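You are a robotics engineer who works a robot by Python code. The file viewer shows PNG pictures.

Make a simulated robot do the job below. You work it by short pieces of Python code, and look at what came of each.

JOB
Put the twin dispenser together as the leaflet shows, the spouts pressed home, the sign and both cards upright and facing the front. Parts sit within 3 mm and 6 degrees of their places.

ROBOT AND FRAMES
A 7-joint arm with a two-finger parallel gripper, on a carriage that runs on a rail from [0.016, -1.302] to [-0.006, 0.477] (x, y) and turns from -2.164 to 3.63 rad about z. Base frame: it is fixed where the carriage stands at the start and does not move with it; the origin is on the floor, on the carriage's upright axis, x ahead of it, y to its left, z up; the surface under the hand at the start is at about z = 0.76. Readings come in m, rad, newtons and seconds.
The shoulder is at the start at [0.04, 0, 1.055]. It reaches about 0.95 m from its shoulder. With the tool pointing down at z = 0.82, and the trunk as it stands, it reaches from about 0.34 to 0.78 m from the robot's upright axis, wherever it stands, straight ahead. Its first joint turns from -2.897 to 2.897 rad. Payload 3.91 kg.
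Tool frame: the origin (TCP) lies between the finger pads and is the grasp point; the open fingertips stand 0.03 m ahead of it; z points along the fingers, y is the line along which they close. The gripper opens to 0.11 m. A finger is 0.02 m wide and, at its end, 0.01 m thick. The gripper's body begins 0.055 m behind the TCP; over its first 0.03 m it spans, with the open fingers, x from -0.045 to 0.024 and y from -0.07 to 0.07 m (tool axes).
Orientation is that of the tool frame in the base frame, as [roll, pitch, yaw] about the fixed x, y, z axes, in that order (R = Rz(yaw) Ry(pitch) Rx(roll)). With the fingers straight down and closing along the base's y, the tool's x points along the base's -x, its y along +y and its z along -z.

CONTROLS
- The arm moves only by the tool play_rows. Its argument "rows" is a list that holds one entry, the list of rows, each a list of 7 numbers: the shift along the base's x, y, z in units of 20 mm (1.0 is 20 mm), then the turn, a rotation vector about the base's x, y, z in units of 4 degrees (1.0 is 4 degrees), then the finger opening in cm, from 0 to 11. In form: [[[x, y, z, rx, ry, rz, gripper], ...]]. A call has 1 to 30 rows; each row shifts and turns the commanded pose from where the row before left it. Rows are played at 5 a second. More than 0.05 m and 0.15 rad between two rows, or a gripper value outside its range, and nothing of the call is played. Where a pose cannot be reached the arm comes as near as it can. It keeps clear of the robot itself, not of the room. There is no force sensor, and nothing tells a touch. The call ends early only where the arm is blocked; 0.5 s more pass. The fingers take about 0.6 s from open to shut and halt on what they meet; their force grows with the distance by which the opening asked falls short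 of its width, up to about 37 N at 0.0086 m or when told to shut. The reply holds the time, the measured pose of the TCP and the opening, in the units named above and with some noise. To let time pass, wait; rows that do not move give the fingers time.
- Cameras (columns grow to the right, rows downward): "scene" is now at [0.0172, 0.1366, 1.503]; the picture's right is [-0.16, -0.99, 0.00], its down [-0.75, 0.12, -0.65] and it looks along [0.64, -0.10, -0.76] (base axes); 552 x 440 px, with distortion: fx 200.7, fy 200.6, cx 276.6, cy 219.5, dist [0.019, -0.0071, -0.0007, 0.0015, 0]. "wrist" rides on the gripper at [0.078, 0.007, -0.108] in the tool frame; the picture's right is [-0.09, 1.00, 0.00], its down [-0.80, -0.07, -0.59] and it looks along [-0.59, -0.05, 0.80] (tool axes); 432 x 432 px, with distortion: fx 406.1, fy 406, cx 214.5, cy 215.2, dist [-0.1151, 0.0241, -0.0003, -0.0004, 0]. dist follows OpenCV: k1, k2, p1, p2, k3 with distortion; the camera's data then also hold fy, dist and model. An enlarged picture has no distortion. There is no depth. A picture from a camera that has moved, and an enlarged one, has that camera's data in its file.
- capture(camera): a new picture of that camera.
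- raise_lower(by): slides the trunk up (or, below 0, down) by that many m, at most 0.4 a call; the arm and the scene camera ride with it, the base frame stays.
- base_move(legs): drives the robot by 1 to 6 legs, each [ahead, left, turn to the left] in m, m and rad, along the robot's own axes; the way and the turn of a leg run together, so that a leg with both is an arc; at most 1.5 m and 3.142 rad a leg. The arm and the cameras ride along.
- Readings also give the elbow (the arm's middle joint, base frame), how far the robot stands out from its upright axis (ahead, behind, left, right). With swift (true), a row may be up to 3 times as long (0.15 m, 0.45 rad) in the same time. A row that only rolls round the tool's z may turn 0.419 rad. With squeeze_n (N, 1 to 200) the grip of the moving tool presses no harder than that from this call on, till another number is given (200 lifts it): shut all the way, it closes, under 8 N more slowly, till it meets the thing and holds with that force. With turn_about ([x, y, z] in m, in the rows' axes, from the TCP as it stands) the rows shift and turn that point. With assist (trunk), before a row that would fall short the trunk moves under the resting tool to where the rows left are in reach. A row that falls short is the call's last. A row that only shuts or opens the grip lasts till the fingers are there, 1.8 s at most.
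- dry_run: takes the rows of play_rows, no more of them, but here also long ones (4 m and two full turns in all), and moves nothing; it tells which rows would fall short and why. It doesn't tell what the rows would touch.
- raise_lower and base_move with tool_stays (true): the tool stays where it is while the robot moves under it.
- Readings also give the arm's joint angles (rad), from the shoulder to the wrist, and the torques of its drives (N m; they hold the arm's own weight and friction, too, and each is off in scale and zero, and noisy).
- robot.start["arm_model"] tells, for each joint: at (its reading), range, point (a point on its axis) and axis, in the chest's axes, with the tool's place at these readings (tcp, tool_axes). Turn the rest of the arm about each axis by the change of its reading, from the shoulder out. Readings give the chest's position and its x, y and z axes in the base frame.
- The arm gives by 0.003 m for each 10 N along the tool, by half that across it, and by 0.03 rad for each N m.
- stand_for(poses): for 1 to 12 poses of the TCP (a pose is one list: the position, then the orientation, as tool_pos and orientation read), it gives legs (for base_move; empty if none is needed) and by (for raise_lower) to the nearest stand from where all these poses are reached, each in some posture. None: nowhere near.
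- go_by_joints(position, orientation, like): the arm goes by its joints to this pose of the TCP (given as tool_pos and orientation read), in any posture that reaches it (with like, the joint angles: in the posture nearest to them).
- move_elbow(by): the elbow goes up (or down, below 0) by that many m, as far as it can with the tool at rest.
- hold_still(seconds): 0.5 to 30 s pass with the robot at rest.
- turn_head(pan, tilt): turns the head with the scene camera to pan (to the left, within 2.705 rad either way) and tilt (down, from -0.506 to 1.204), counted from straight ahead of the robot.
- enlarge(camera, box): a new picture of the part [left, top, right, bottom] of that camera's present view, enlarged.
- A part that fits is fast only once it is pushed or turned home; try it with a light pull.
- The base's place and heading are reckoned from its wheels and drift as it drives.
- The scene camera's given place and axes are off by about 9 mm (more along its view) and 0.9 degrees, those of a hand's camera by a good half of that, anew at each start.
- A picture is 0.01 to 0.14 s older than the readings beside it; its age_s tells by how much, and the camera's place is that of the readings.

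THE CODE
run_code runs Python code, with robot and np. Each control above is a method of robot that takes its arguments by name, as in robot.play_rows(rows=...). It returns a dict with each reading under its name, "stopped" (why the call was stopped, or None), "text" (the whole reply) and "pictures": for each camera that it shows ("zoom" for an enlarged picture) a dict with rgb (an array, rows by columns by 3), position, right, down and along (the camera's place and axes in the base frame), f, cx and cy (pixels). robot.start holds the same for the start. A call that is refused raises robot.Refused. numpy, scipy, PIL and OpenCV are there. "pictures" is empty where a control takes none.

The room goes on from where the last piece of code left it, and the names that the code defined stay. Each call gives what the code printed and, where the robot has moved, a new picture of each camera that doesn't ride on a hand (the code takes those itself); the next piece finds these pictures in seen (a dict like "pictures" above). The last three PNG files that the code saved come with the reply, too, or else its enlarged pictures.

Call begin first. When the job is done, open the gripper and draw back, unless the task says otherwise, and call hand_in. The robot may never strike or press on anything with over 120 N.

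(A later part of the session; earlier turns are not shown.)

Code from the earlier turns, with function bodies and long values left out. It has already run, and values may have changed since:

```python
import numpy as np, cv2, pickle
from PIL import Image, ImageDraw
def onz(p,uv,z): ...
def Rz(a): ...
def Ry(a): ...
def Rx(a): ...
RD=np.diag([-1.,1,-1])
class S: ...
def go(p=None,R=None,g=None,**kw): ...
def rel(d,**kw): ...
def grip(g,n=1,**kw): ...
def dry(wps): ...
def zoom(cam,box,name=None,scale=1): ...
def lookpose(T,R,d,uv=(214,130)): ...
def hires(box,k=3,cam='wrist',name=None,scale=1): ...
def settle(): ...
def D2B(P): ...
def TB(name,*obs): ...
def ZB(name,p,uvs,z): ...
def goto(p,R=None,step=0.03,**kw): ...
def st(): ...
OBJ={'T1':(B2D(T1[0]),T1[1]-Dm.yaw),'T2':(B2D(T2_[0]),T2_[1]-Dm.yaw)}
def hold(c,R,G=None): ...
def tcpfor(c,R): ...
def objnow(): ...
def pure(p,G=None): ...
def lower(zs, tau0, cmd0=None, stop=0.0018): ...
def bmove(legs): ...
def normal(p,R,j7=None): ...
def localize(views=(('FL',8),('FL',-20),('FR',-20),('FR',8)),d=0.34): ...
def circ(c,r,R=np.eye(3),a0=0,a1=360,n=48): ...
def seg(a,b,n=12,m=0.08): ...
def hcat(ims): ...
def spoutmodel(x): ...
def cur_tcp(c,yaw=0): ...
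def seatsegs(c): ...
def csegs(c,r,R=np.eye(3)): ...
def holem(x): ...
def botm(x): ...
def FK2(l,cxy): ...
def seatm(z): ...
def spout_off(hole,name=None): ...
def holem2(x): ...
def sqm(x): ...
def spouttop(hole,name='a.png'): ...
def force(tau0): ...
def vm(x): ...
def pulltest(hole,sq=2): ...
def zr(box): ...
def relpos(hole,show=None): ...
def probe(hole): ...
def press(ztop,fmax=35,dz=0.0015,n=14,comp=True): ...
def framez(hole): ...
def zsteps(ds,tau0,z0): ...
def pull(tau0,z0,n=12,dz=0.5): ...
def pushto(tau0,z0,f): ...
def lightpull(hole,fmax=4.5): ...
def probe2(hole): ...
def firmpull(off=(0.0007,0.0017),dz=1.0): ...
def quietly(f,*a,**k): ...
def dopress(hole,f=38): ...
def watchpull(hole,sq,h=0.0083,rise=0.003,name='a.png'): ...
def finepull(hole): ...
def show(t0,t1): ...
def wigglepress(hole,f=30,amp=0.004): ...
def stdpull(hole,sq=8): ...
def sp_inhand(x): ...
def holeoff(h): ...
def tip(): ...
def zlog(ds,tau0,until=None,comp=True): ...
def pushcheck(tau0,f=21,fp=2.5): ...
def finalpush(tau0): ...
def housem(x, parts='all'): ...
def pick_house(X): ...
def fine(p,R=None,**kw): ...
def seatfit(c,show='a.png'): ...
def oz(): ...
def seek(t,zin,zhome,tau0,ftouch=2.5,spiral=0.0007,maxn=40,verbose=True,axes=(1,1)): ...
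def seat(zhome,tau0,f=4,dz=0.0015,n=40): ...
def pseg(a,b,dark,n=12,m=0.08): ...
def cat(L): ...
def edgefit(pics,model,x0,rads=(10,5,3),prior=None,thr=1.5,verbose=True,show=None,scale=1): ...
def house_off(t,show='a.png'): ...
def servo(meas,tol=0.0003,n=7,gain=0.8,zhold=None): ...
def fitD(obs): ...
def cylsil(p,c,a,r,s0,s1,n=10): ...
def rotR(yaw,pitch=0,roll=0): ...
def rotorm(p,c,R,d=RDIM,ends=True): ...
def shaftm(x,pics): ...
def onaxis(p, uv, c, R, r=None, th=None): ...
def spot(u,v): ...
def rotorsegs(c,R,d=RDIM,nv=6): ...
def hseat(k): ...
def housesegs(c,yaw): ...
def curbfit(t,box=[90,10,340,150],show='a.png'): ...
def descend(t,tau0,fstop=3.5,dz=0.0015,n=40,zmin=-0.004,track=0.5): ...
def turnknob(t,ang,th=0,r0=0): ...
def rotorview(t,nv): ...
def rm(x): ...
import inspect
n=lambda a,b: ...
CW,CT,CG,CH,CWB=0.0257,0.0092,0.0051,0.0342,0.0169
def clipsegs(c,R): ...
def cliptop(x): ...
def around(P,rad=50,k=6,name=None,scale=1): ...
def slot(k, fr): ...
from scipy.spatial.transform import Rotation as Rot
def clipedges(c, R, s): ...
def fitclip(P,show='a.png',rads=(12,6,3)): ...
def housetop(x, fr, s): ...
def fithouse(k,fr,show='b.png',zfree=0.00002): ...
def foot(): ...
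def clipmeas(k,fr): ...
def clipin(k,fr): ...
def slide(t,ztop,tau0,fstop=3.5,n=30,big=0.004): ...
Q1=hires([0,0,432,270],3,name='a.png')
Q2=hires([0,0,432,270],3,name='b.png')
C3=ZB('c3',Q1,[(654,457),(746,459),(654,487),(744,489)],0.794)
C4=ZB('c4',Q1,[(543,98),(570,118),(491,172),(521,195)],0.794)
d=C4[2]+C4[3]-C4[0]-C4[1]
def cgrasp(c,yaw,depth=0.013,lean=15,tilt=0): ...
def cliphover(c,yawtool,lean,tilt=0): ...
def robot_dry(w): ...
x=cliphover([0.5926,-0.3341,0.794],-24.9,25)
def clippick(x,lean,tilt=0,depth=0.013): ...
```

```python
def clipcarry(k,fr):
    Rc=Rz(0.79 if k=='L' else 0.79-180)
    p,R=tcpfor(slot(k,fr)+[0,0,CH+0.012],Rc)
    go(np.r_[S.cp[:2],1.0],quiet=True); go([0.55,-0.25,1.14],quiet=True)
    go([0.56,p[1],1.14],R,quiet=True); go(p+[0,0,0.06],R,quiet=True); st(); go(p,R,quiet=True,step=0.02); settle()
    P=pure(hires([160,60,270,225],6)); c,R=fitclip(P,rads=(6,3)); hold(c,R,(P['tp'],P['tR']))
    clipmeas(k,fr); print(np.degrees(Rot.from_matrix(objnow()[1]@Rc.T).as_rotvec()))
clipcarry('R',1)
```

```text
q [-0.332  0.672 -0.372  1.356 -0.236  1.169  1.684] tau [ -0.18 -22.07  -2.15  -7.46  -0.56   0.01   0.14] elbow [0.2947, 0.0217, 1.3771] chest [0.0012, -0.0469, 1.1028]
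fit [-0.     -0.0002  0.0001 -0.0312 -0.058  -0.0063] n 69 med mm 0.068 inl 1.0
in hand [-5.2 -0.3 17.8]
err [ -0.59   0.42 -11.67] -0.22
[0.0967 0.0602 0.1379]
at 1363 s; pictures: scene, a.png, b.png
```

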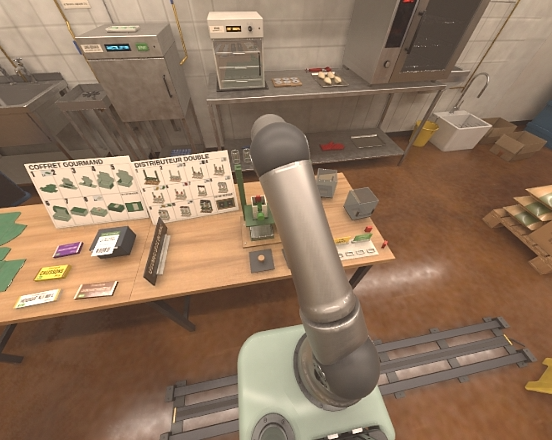

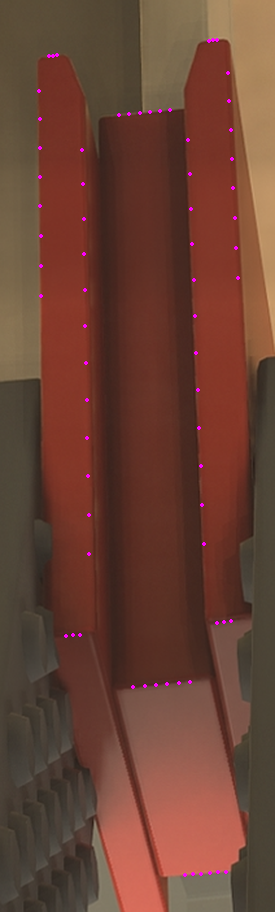

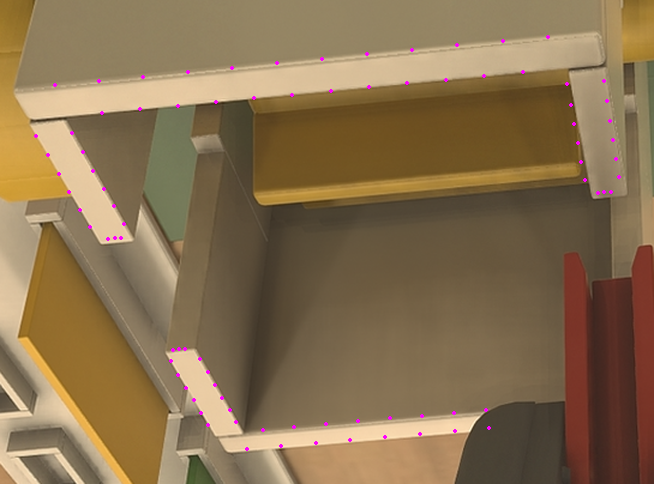

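```python
def fithouse(k,fr,show='b.png',zfree=0.002,verbose=False):
    P=pure(hires([0,0,432,200],3)); hc=D2B(np.r_[OBJ['H'+k+'top'][:2],0.9619]); s=np.sign(P['position'][1]-hc[1])
    x=edgefit([P],lambda x:[housetop(x,fr,s)],np.r_[hc,0.79],rads=(10,7,4,2),prior=[0.002,0.002,zfree,1],show=show,scale=1.2,verbose=verbose)
    return np.array(x[:3])+Rz(x[3])@[fr*0.0278,0,0],x[3],P
t,yw,P=fithouse('R',1,verbose=True); print(t,foot(),slot('R',1))
```

```text
fit [ 0.6113 -0.0886  0.9627  0.7066] n 78 med mm 0.027 inl 1.0
[ 0.6391 -0.0883  0.9627] (array([ 0.6392, -0.0895,  0.9735]), np.float64(-179.07202800338425)) [ 0.6385 -0.0893  0.9614]
at 1363 s; pictures: b.png
```

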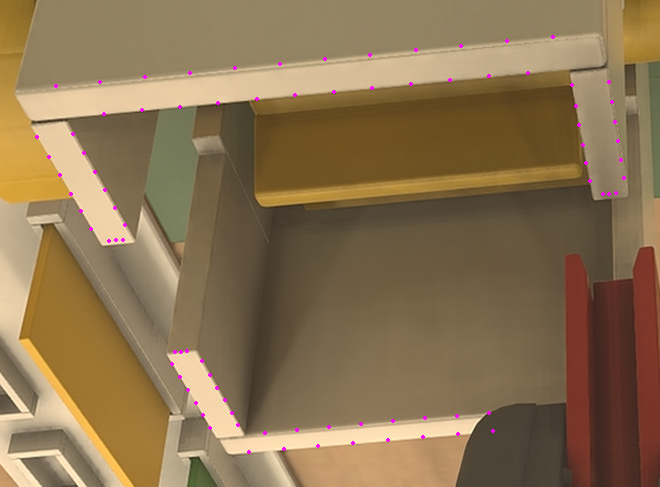

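```python
def clipin(k,fr):
    t,yw,P=fithouse(k,fr); b,yc=foot()
    rel(np.r_[(t-b)[:2],t[2]+0.004-b[2]],quiet=True); settle()
    servo(lambda:clipmeas(k,fr),tol=0.0004,n=3); clipmeas(k,fr)
    t=S.t; t[1]+=0.0002*(1 if k=='L' else -1)
    rel([0,0,-0.001],quiet=True); tau0=S.tau.copy()
    ok=seek(t,t[2]+CH-0.005,t[2]+CH,tau0,ftouch=2.5,spiral=0.0006,maxn=30)
    return ok,tau0
ok,tau0=clipin('R',1); print(ok)
P=hires([100,20,330,230],4,name='a.png')
```

```text
err [ 0.37 -0.02 -3.82] -0.19
err [ 0.38 -0.02 -3.81] -0.19
[(-0.8, -0.0, 2.2, 0.0), (0.9, 0.5, 3.5, -0.2), (0.4, 0.3, 1.9, -0.1), (0.1, -0.8, 1.4, -1.1), (0.1, -0.8, 1.5, -1.0), (-0.3, 1.0, 0.3, -1.0), (0.7, -0.8, 0.3, -0.3), (0.5, 0.5, -0.8, -0.6), (-1.1, -1.2, -1.4, 0.2), (-0.3, -0.1, -2.2, -0.2), (0.5, 0.4, -2.7, -0.4), (-0.8, -0.8, -3.6, -1.0), (-0.3, 1.1, -4.4, -0.3), (0.4, 0.3, -4.3, -0.3), (0.6, 0.3, -5.3, -0.1)]
True
at 1371 s; pictures: scene, b.png, a.png
```

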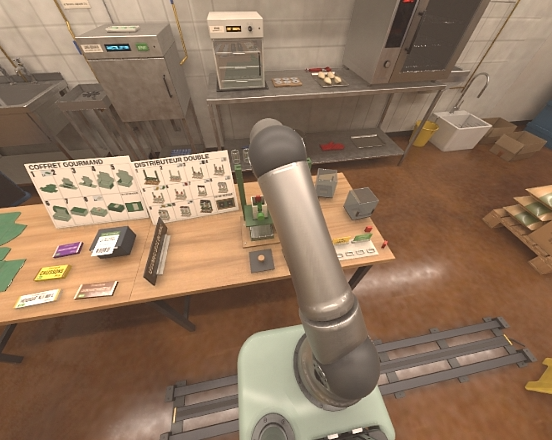

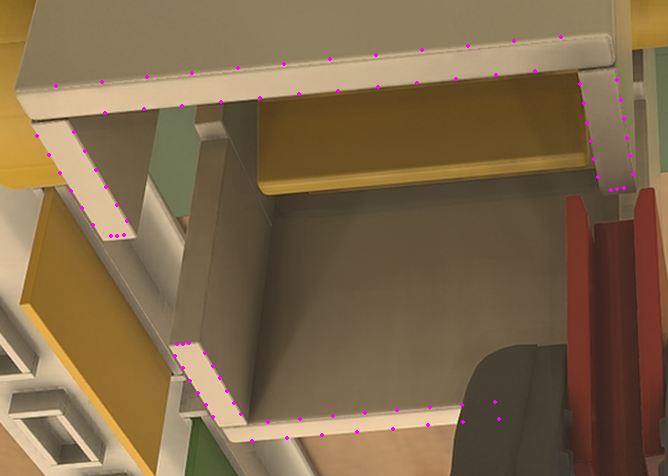

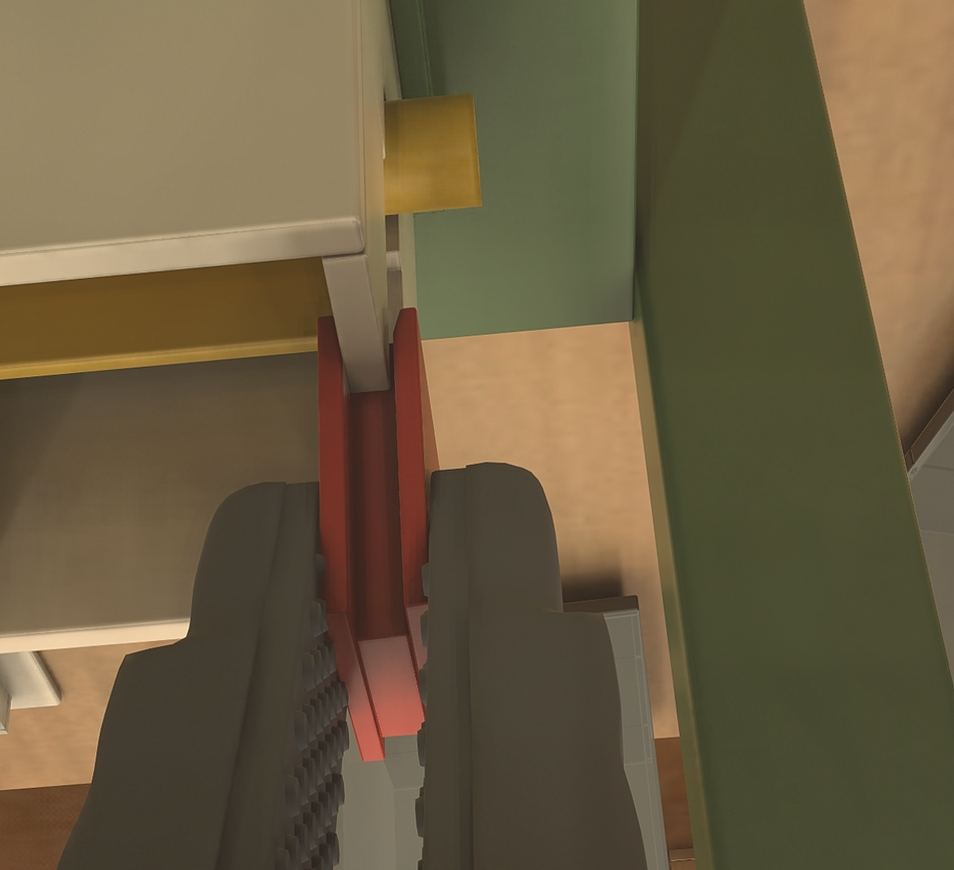

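```python
def clipfinish(tau0):
    h=slide(S.t,S.t[2],tau0,fstop=2.5)
    assert h<0.002
    rel([0,0,0.0007],quiet=True); grip(0.018); rel([0,0,0.02],quiet=True); rel([0,0,0.02],quiet=True); grip(0.06); settle()
    return hires([30,0,400,230],3,name='a.png')
P=clipfinish(tau0)
```

```text
[(28.9, [0.6, 0.3], [0, 0, 0]), (24.8, [-0.0, 0.9], [0, 0, -1]), (21.0, [0.1, 0.0], [1, 0, -1]), (17.5, [0.3, -0.1], [1, 0, -1]), (13.3, [0.1, -1.1], [0, 0, 0]), (8.7, [0.1, -1.3], [1, 0, -1]), (4.2, [0.1, -0.5], [1, 0, -1]), (3.2, [0.3, -0.5], [0, 0, 0]), (2.7, [-0.8, 0.2], [1, 0, -2]), (1.6, [0.0, -0.4], [1, 0, -2]), (0.6, [0.2, 0.7], [1, -1, -1]), (-0.3, [0.0, 0.6], [0, 0, 2]), (-0.1, [0.1, 0.6], [0, 0, 5])]
grip 0.0175
grip 0.06
at 1381 s; pictures: scene, a.png
```

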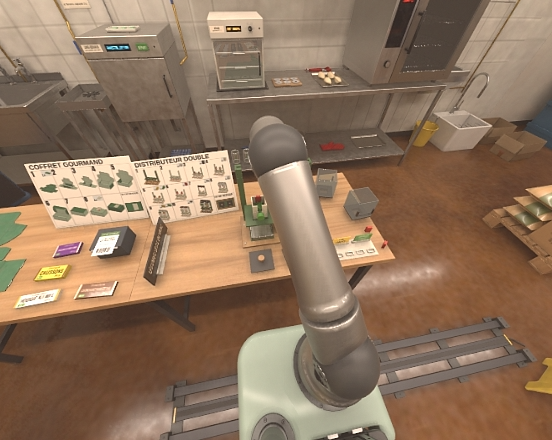

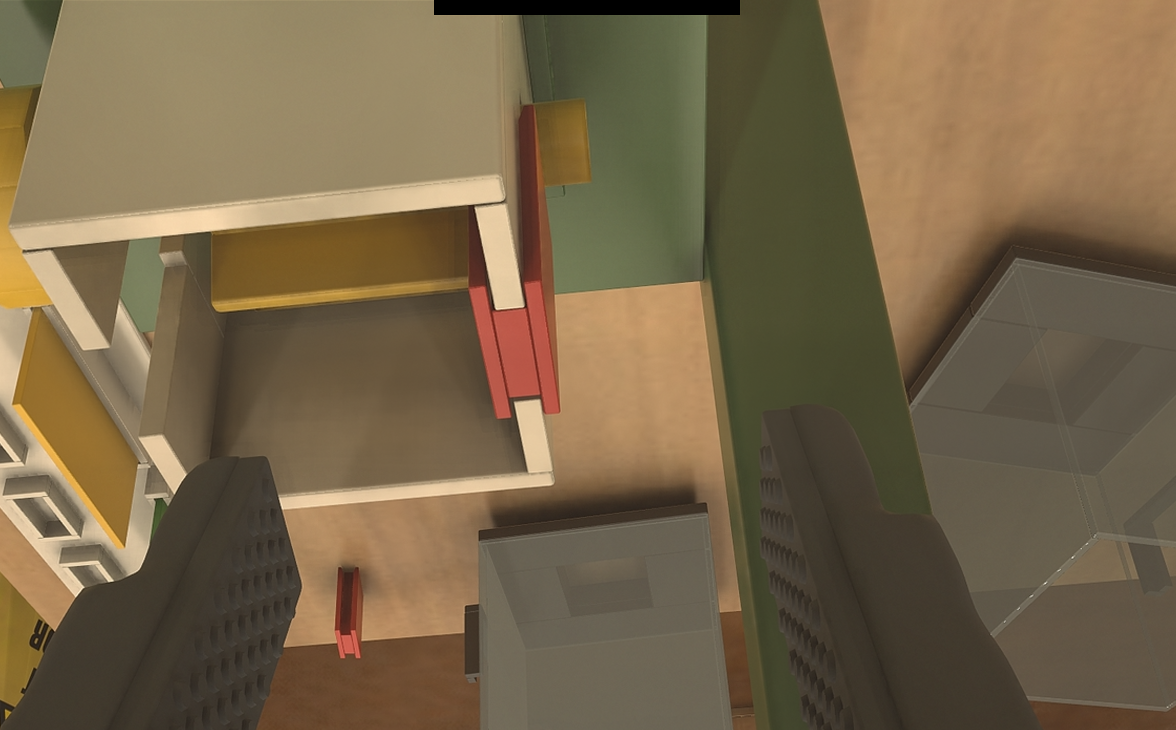

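```python
go(np.r_[S.cp[:2]+[-0.02,0.01],1.14],quiet=True); go([0.52,-0.2,1.14],Rz(-45)@Ry(-15)@RD,quiet=True)
x=cliphover([0.4328,-0.4819,0.794],-43.4,15)
```

```text
grip 0.042
every row is in reach
q [ 0.742  0.831 -0.136  1.766  0.403  0.309 -0.435] tau [  0.29 -22.47  -0.49  -5.24   0.01  -0.21   0.09] elbow [0.2641, -0.2608, 1.33] chest [0.0003, -0.047, 1.101]
fit [   0.4331   -0.4816    0.794  -132.5004] n 30 med mm 0.04 inl 1.0
at 1392 s; pictures: scene, b.png
```

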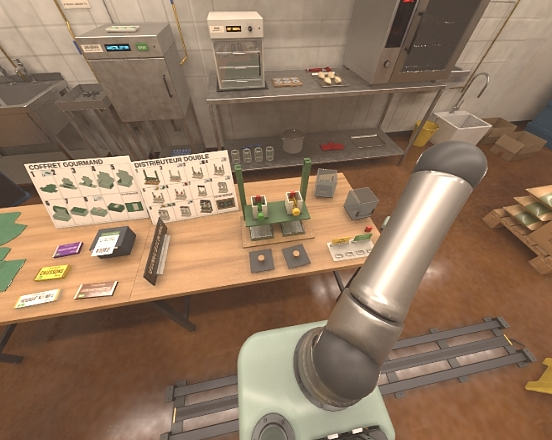

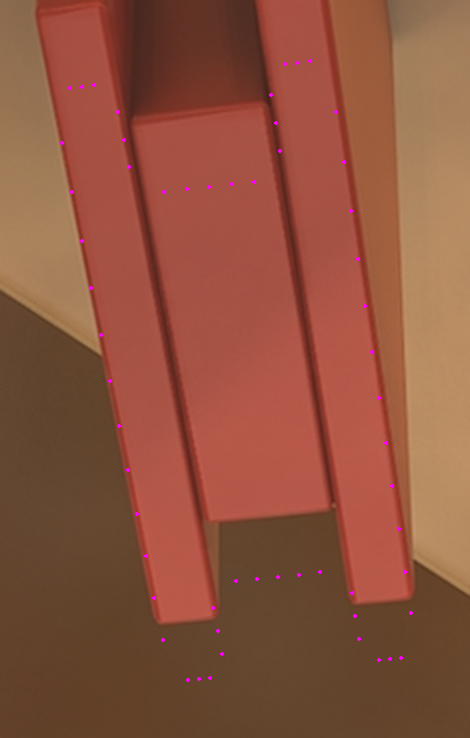

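```python
c=x[:3]+0.003*np.array([-0.735,0.678,0])
P=pure(around(c-[0,0,0.008],65))
x=edgefit([P],lambda x:[cliptop(x)],np.r_[c,x[3]],rads=(22,12,6,3),prior=[0.002,0.002,0.0001,2],show='b.png',scale=2)
```

```text
fit [   0.431    -0.4797    0.794  -132.4714] n 58 med mm 0.03 inl 1.0
at 1392 s; pictures: b.png
```

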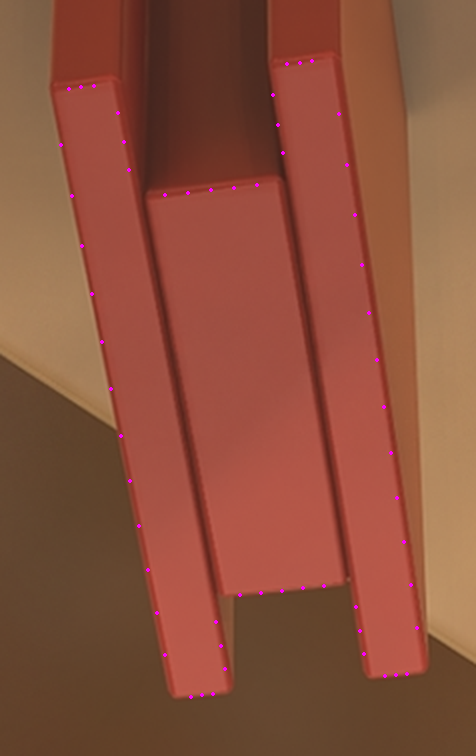

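```python
clippick(x,15,depth=0.013); clipcarry('R',-1)
```

```text
grip 0.0255
fine err [-0.08 -0.11 -0.3 ] [0.12 0.02 0.02] cmd off [ 0.9  0.5 -0.8] w 0.0255
grip 0.0089
w 0.0089 F [ 0.2995 -0.304  -0.0698]
in hand [-3.5  0.1 17.1]
fit [ 0.0003  0.0003  0.0003 -0.1196 -0.1002  0.0062] n 33 med mm 0.061 inl 1.0
in hand [-3.8 -0.5 17. ]
q [ 0.738  0.789 -0.143  1.78   0.384  0.337 -0.435] tau [  0.2  -21.68  -0.44  -5.71   0.04  -0.24   0.11] elbow [0.2553, -0.2512, 1.3415] chest [0.0003, -0.047, 1.101]
q [-0.358  0.513 -0.443  1.595 -0.061  1.059  1.552] tau [  0.68 -19.41  -1.7   -7.78  -0.21  -0.07   0.06] elbow [0.2501, 0.0147, 1.4139] chest [0.0004, -0.0469, 1.101]
fit [-0.     -0.0003  0.     -0.1147  0.2274 -0.0196] n 40 med mm 0.056 inl 1.0
in hand [-3.6 -0.5 16.9]
err [  0.29   2.28 -13.88] 0.22
[-0.0242 -0.4057  0.1188]
at 1407 s; pictures: scene, a.png, b.png
```

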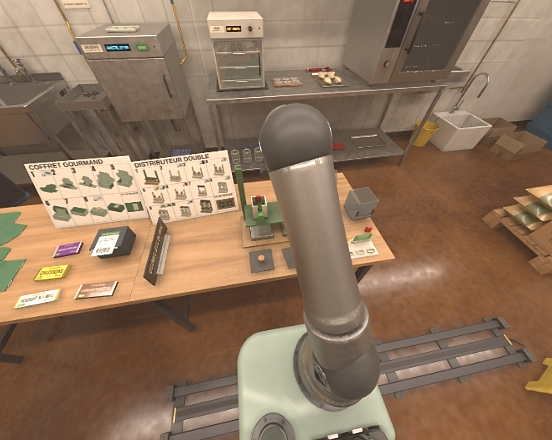

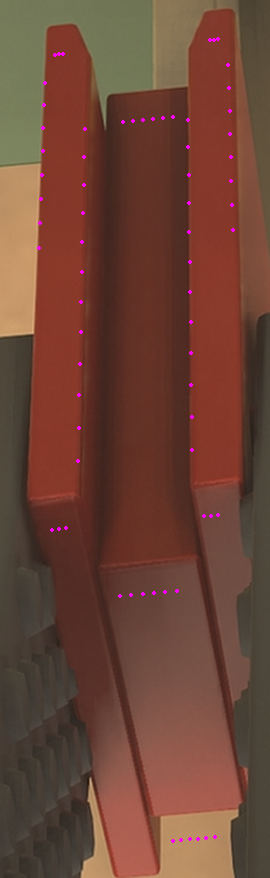

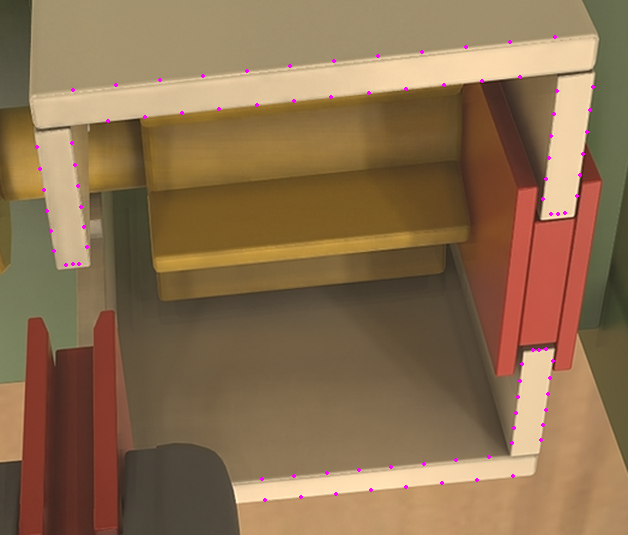

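```python
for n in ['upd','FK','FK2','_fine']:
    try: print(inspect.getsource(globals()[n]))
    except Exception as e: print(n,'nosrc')
for i in range(3):
    settle(); print(np.round((S.p-np.array(S.r['tool_pos']))*1000,1),S.r['chest position'])
P=pure(hires([160,50,270,225],6)); c,R=fitclip(P,rads=(30,15,6,3)); hold(c,R,(P['tp'],P['tR']))
```

```text
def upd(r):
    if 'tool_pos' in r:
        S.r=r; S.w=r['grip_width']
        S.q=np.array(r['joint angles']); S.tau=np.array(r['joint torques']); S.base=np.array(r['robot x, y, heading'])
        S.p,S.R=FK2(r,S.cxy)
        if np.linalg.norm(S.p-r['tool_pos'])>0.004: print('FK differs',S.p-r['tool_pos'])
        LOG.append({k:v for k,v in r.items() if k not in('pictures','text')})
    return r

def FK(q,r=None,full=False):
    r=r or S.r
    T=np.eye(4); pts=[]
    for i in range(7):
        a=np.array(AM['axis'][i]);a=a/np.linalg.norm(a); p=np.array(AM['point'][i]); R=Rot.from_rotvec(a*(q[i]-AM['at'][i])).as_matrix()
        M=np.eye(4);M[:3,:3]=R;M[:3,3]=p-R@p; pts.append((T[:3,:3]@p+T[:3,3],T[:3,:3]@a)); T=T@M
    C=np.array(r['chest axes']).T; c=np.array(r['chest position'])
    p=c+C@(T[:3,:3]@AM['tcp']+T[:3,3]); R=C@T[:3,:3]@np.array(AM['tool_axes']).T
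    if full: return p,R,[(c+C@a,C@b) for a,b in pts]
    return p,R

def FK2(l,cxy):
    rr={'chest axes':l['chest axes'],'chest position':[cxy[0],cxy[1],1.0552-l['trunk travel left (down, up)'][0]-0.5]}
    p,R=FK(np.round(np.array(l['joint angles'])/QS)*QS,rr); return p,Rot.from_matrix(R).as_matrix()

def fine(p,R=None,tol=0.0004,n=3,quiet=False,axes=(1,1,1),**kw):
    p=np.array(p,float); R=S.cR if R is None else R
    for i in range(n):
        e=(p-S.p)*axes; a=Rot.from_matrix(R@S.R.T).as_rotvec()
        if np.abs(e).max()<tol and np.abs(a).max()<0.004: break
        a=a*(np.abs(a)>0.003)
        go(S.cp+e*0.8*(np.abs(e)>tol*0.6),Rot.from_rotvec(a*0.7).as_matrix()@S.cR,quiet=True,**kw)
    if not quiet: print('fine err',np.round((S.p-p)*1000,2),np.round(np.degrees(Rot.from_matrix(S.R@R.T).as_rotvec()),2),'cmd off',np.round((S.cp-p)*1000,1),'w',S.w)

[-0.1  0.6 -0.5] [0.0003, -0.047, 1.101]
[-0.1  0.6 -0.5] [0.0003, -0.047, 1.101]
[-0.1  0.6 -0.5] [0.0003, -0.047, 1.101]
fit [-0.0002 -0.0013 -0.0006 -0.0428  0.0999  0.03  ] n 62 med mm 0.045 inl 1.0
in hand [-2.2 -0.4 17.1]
at 1409 s; pictures: scene, a.png
```

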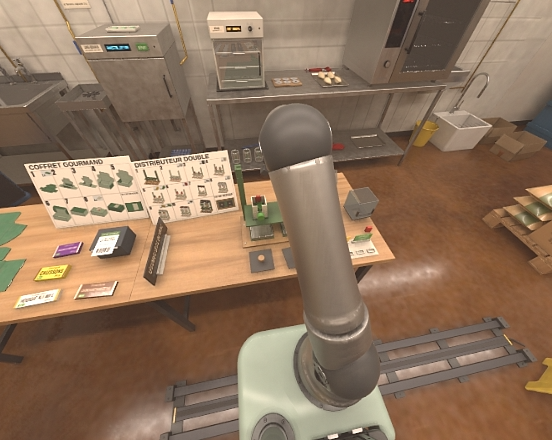

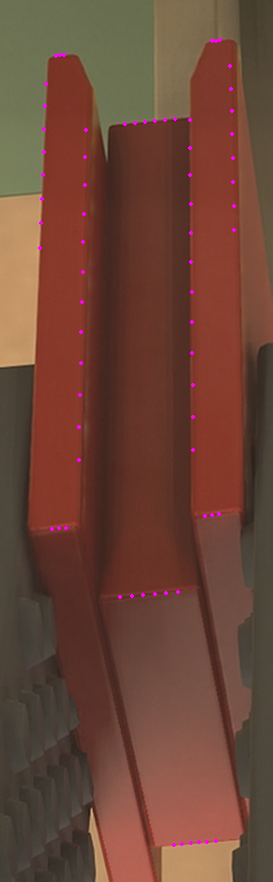

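```python
ok,tau0=clipin('R',-1); print(ok)
P=hires([100,20,330,230],4,name='a.png')
```

```text
err [-0.14 -0.24 -3.96] 0.19
err [-0.14 -0.24 -3.97] 0.19
[(-0.5, 0.2, 1.4, 0.0), (0.5, -0.4, 0.7, 0.2), (0.9, -0.4, 0.7, -0.5), (-0.2, 0.3, 0.1, 3.4), (0.4, -0.6, -0.6, 2.7), (0.0, -0.6, -0.5, 2.2), (0.5, 0.4, -0.5, 5.4), (0.1, 0.1, -0.5, 1.3), (0.5, 0.4, -0.5, 6.0), (0.7, 0.5, 0.3, 1.1), (-0.2, 0.3, 0.1, 2.2), (0.2, 0.3, 0.2, 8.2), (-0.7, 0.2, 0.0, 5.0), (-0.2, -1.7, -0.9, -0.0), (-0.0, 0.2, -0.8, 0.2), (0.2, 0.2, -1.7, -0.0), (0.1, -0.8, -1.7, -0.3), (-0.4, -0.7, -3.1, 1.1), (-0.4, -0.7, -3.2, 0.0), (0.2, 0.1, -5.5, 0.1)]
True
at 1418 s; pictures: scene, b.png, a.png
```

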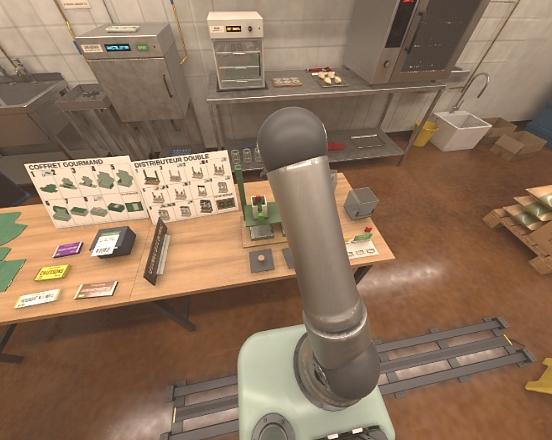

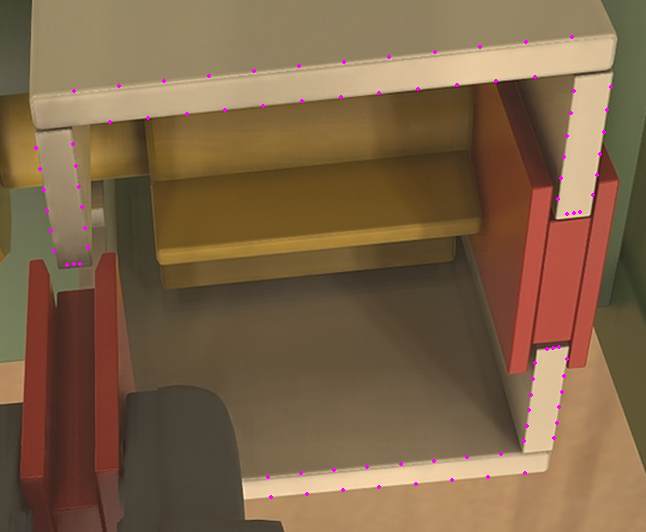

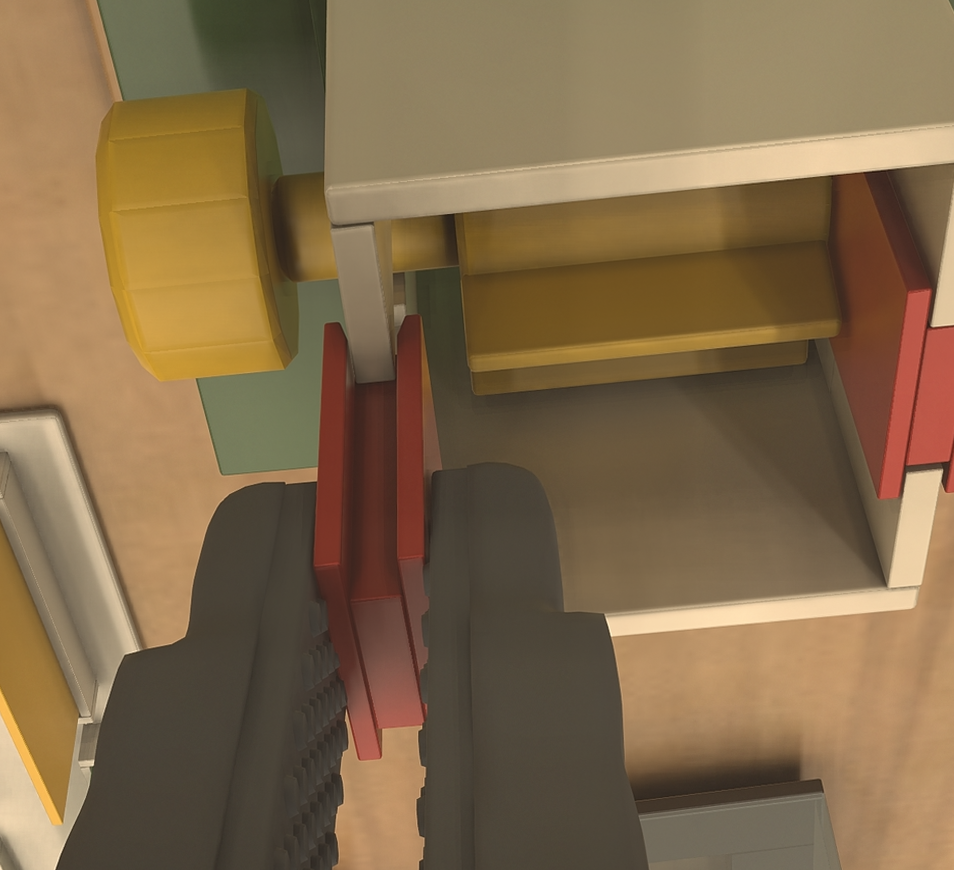

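```python
S.t[1]-=0.0006
P=clipfinish(tau0)
```

```text
[(28.7, [0.2, 0.7], [-1, 0, 0]), (25.0, [0.1, -0.3], [-1, 0, 0]), (20.9, [-0.5, 1.2], [0, 0, -1]), (16.3, [-0.4, 1.1], [-1, 0, -1]), (12.5, [-0.6, -0.0], [0, 0, -1]), (8.7, [-0.5, -0.2], [-1, 0, -1]), (5.3, [-0.3, 0.6], [0, 0, 0]), (1.2, [0.4, 0.6], [0, 0, -1]), (0.1, [-0.3, 0.3], [0, 0, -2]), (-0.2, [0.2, -0.2], [-2, 1, 0]), (-0.7, [-0.2, -0.4], [0, 0, -1]), (-1.1, [-0.6, -0.5], [-1, 0, 5])]
grip 0.0176
grip 0.0604
at 1427 s; pictures: scene, a.png
```

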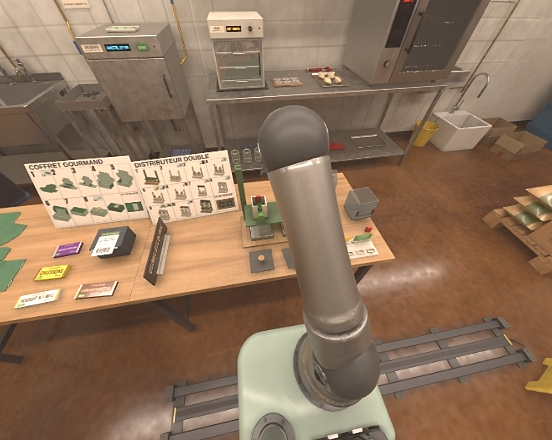

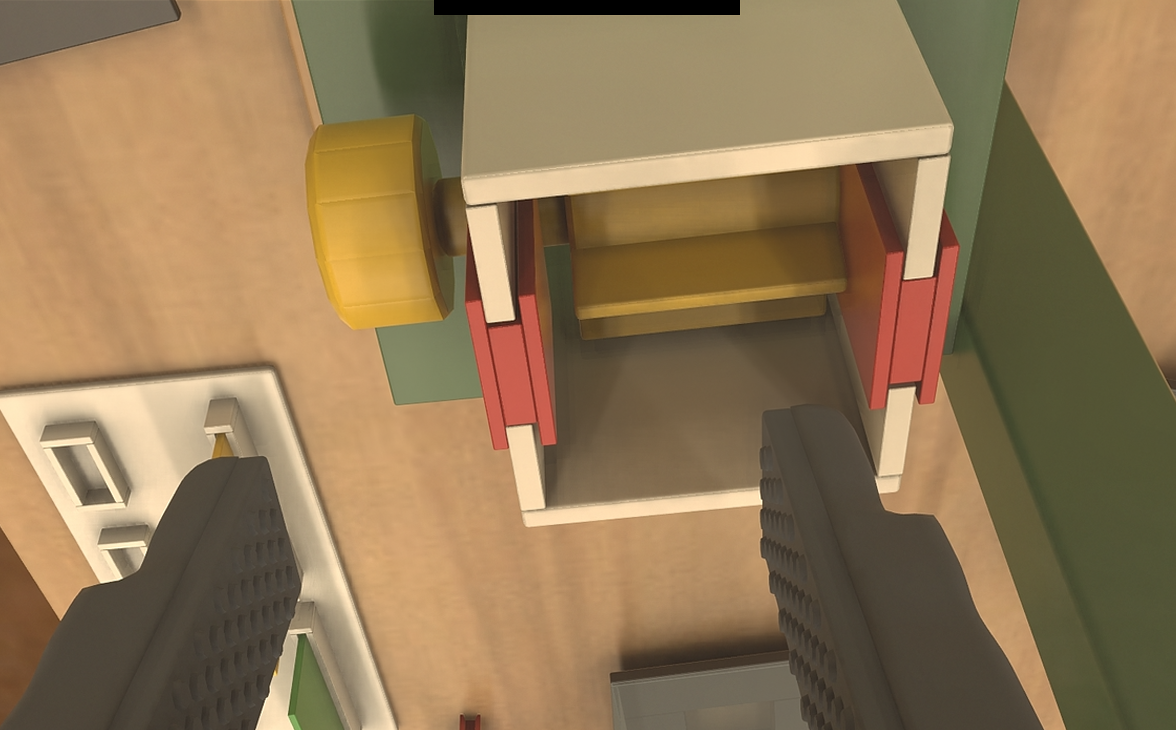

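```python
go(np.r_[S.cp[:2]+[-0.02,0.0],1.14],quiet=True); go([0.52,-0.25,1.14],RD,quiet=True); go([0.51,-0.42,1.08],Rz(82)@Rx(-8)@Ry(-15)@RD,quiet=True); st()
x=cliphover([0.5243,-0.4480,0.794],82.2,15,-8)
z=zoom('scene',[330,180,420,255],'a.png',1.5)
```

```text
q [ 0.838  0.651  0.115  1.318  0.237  1.227 -2.281] tau [  0.07 -22.88   1.48  -7.79   0.34  -0.01   0.14] elbow [0.2185, -0.2374, 1.3793] chest [0.0014, -0.0487, 1.1019]
grip 0.0424
every row is in reach
q [ 0.867  1.047  0.12   1.286  0.244  0.881 -2.421] tau [  0.26 -26.26   1.78  -6.48   0.21   0.14   0.11] elbow [0.2702, -0.3108, 1.2603] chest [0.0014, -0.0483, 1.104]
fit [ 0.5229 -0.4486  0.794  -7.78  ] n 58 med mm 0.019 inl 1.0
at 1441 s; pictures: scene, b.png, a.png
```

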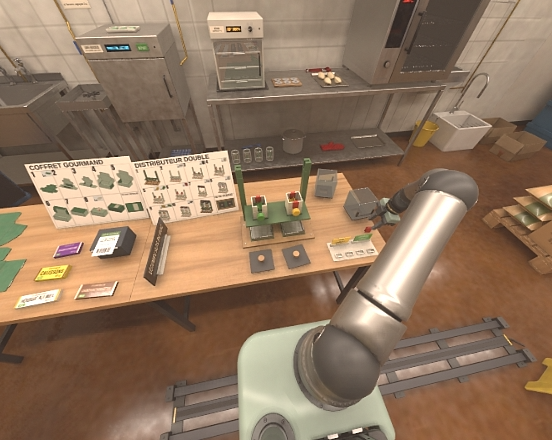

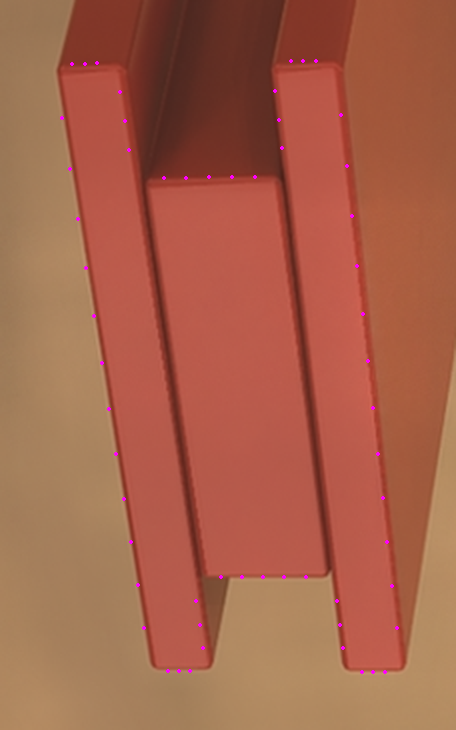

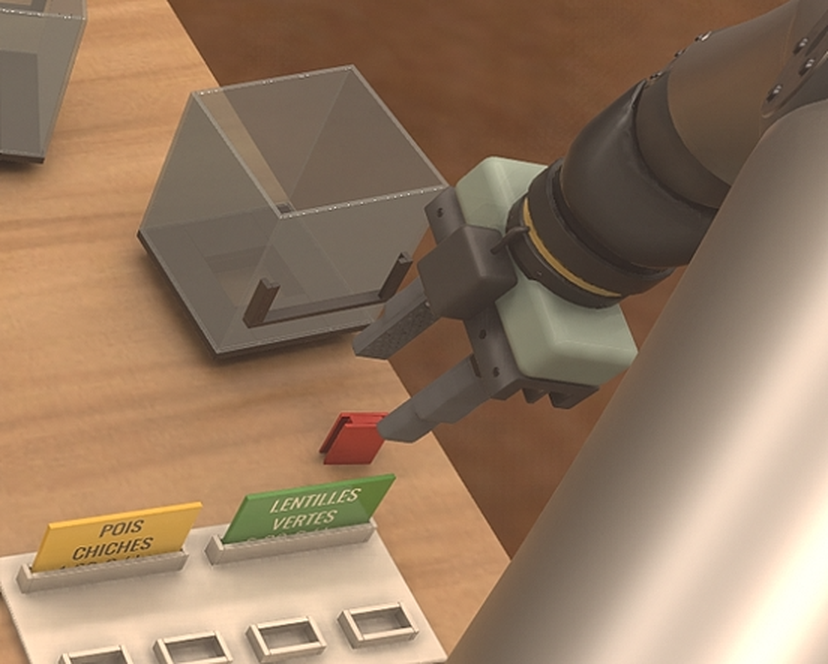

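```python
clippick(x,15,tilt=-8,depth=0.013)
P=pure(hires([160,50,270,225],6)); c,R=fitclip(P,rads=(30,15,6,3),show='c.png'); hold(c,R,(P['tp'],P['tR'])); print(np.degrees(Rot.from_matrix(R).as_rotvec()))
```

```text
FK differs [ 0.0005  0.0032 -0.0024]
grip 0.0246
fine err [-0.54  0.14 -1.08] [0.04 0.42 0.02] cmd off [-0.7 -0.4 -0.8] w 0.0246
grip 0.0088
w 0.0088 F [ 0.2351 -0.4917 -0.7716]
in hand [-3.5 -2.6 16.6]
fit [ 0.0001  0.0002 -0.0005 -0.0179 -0.2451  0.0215] n 67 med mm 0.068 inl 1.0
in hand [-3.6 -0.3 17.1]
q [ 0.86   1.014  0.106  1.281  0.248  0.925 -2.414] tau [  0.26 -25.37   1.73  -6.94   0.26   0.12   0.08] elbow [0.2655, -0.3056, 1.2694] chest [0.0008, -0.048, 1.1023]
fit [-0.      0.0002 -0.0002 -0.0313 -0.1557  0.0068] n 70 med mm 0.088 inl 1.0
in hand [-3.8 -0.2 17.4]
[-0.5782 -8.0773 -7.6834]
at 1449 s; pictures: scene, a.png, c.png
```

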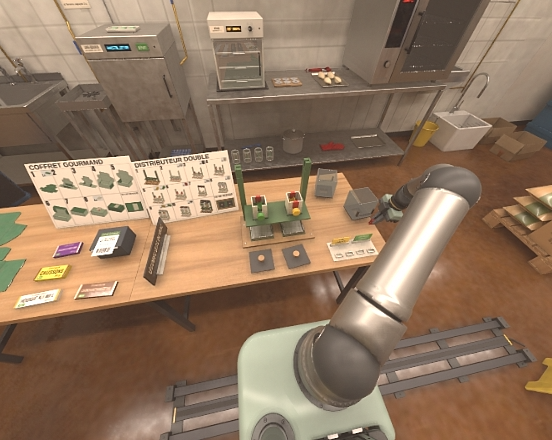

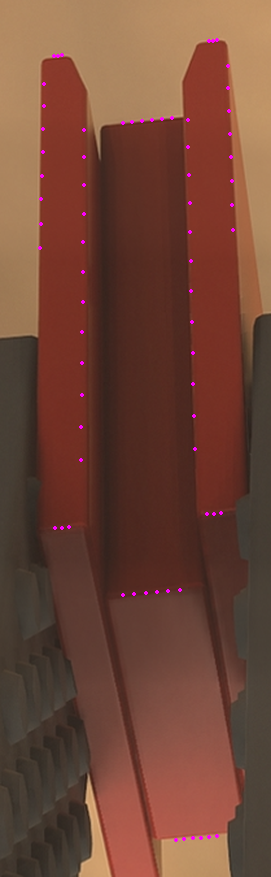

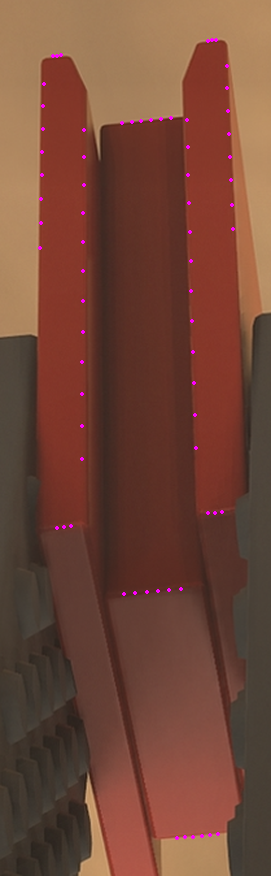

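```python
clipcarry('L',-1)
ok,tau0=clipin('L',-1); print(ok)
P=hires([100,20,330,230],4,name='a.png')
```

```text
q [ 0.14   0.503  0.314  1.581  0.133  1.058 -1.513] tau [  0.79 -19.24   2.32  -7.36   0.33  -0.06   0.06] elbow [0.2555, -0.0673, 1.4191] chest [0.0006, -0.0479, 1.1025]
fit [-0.      0.0001 -0.0001  0.0037 -0.0302 -0.0224] n 69 med mm 0.065 inl 1.0
in hand [-3.8 -0.2 17.5]
err [  0.06  -0.29 -13.66] -0.38
[ 0.1182 -0.106   0.0986]
err [-0.6  -0.82 -3.84] -0.42
err [ 0.18  0.46 -3.63] 0.11
err [ 0.02 -0.53 -2.64] 0.09
err [ 0.01 -0.51 -2.65] 0.09
[(-0.0, 0.2, 2.6, 0.0), (-0.2, -0.7, 2.1, 0.6), (-0.1, 0.2, 1.2, 0.1), (-0.1, 0.2, 1.2, 0.4), (0.3, 0.3, 1.2, 3.6), (0.8, -0.6, 0.6, 3.2), (0.8, -0.7, 0.6, 2.8), (0.5, -0.7, 1.3, 2.4), (0.7, -0.7, 0.4, 5.4), (-0.9, 0.3, 0.5, 3.1), (-0.9, 0.3, 0.6, 3.0), (-0.4, 0.3, 0.8, 3.3), (0.1, 1.2, 1.5, 3.2), (-0.8, 0.6, 0.5, 6.3), (-0.1, -0.4, 0.7, 3.5), (0.5, 0.2, 1.1, 3.4), (-0.3, 0.2, 0.5, 3.0), (0.3, 0.2, 1.4, 2.9), (-0.2, -0.7, 0.9, 2.9), (0.7, -0.7, 1.1, 3.8), (1.5, -1.0, 1.0, 3.1), (0.4, 0.9, 0.5, 3.0), (-0.2, 0.2, 1.3, 2.8), (-0.1, 0.1, 1.4, 3.4), (-0.2, 0.2, 1.2, 3.1), (-1.6, -0.5, 0.8, 2.1), (-1.2, -0.1, -0.0, 0.3), (-0.2, 0.0, -0.8, 0.6), (-0.7, -1.0, -1.3, -0.5), (-1.2, -1.0, -2.8, 0.7)]
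False
at 1475 s; pictures: scene, b.png, a.png
```

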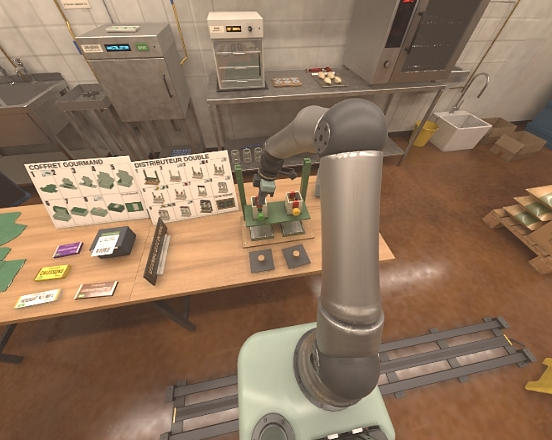

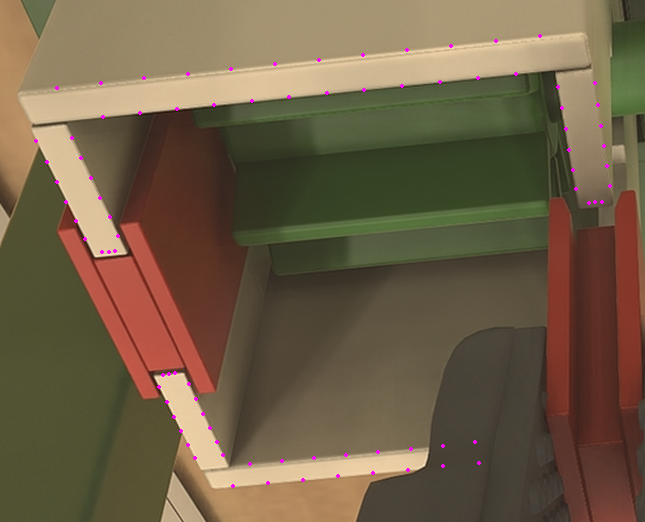

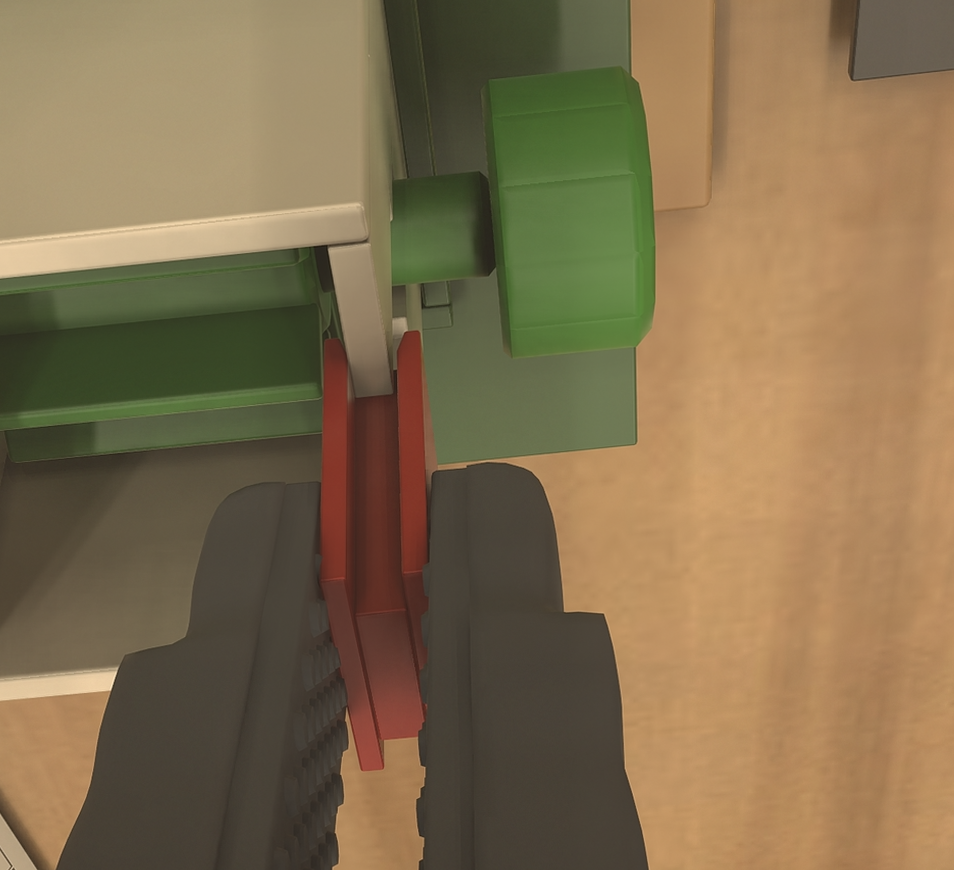

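```python
P=pure(hires([160,50,270,225],6)); c,R=fitclip(P,rads=(15,6,3),show='c.png'); print(np.round((c-objnow()[0])*1000,2),np.degrees(Rot.from_matrix(R).as_rotvec()))
S.t[:2]+=[-0.0008,-0.0006]; S.t[2]=0.9627
P=clipfinish(tau0)
```

```text
fit [ 0.      0.0001 -0.0001  0.0828  0.1082 -0.0209] n 63 med mm 0.092 inl 1.0
[ 0.    0.07 -0.08] [0.2561 0.075  0.3571]
[(29.7, [0.1, -0.3], [0, 0, 1]), (26.3, [0.4, -0.5], [0, 0, 0]), (21.6, [0.1, -0.4], [0, 0, 0]), (17.8, [-0.1, -0.3], [0, 0, 0]), (14.4, [0.1, -0.4], [0, 0, 0]), (9.7, [-0.6, 0.6], [0, 0, -1]), (6.2, [0.1, -0.4], [1, 0, 0]), (2.9, [0.1, -0.3], [1, 0, 0]), (1.6, [-0.1, -0.3], [0, 0, 0]), (-0.3, [-0.2, -0.2], [0, 0, 0]), (-0.3, [0.2, -0.2], [1, 0, -1]), (-1.1, [0.4, -0.2], [0, 0, 3])]
grip 0.0175
grip 0.0601
at 1485 s; pictures: scene, c.png, a.png
```

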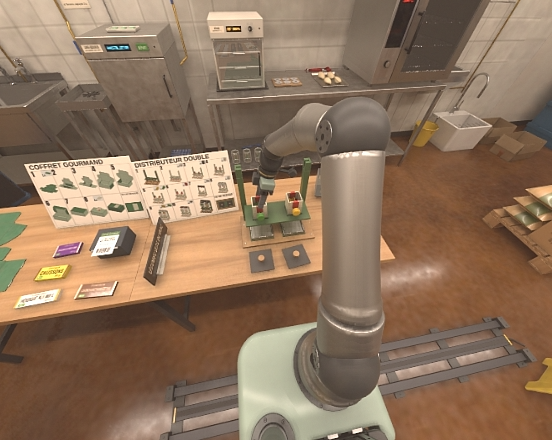

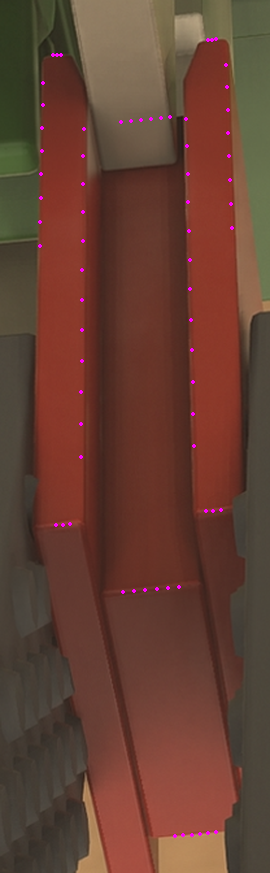

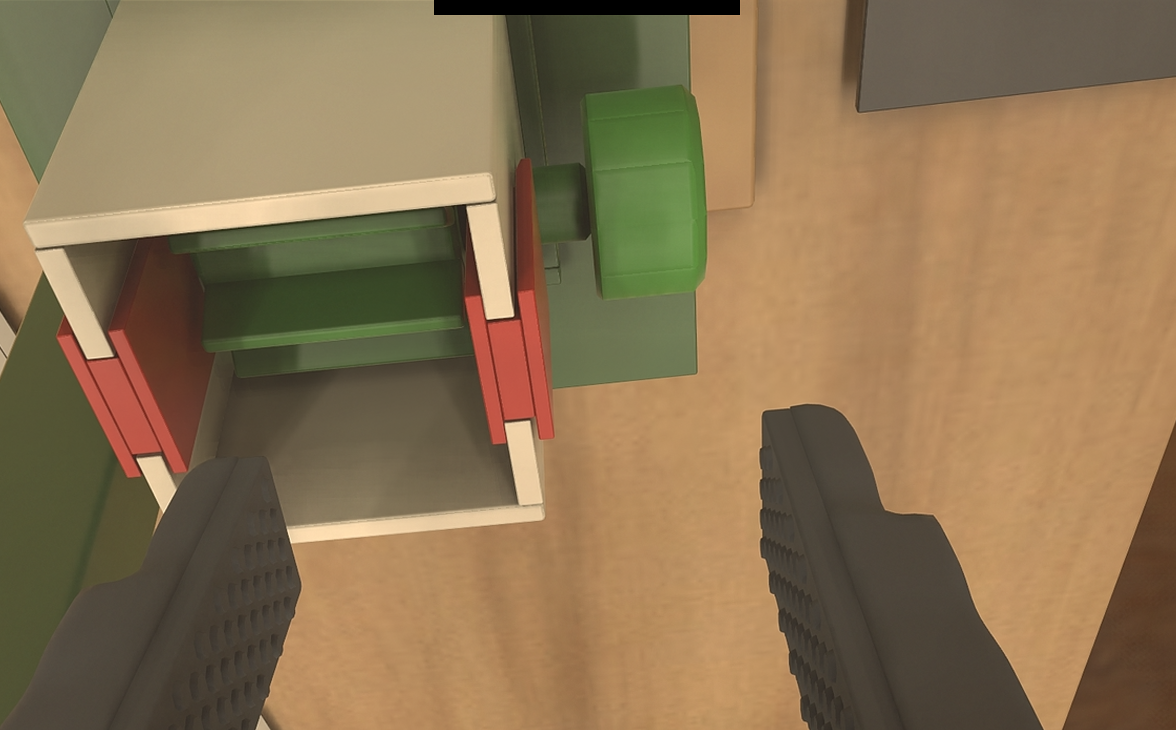

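```python
go(np.r_[S.cp[:2],1.17],quiet=True); grip(0.10); go([0.58,0,1.2],RD,quiet=True)
PP={}
for k,s in(('L',1),('R',-1)):
    T=D2B(np.array([0.0875,s*0.139,1.09]))
    for j,(R,dy) in enumerate(((Ry(0)@RD,0),(Rz(s*50)@Ry(-15)@RD,0))):
        p0=lookpose(T,R,0.22,(214,110)); print(p0,robot_dry([(p0,R)]))
        go(p0,R,quiet=True); settle(); PP[k,j]=around(T,55)
    go([0.58,0,1.2],RD,quiet=True)
hcat([Image.fromarray(PP['L',j]['rgb']) for j in(0,1)]).save('a.png'); hcat([Image.fromarray(PP['R',j]['rgb']) for j in(0,1)]).save('b.png'); print([p['rgb'].shape for p in PP.values()]); st()
```

```text
grip 0.1004
every row is in reach
[0.6778 0.1254 1.1852] every row is in reach
every row is in reach
[0.6635 0.1037 1.181 ] every row is in reach
every row is in reach
[ 0.6816 -0.1526  1.1852] every row is in reach
every row is in reach
[ 0.667  -0.1307  1.181 ] every row is in reach
[(680, 674, 3), (681, 674, 3), (680, 674, 3), (681, 674, 3)]
q [-0.105  0.394 -0.031  1.37   0.016  1.377  0.072] tau [  0.43 -18.46   0.67  -8.01   0.07   0.12   0.15] elbow [0.2202, -0.033, 1.4405] chest [0.0008, -0.0481, 1.1024]
at 1505 s; pictures: scene, a.png, b.png
```

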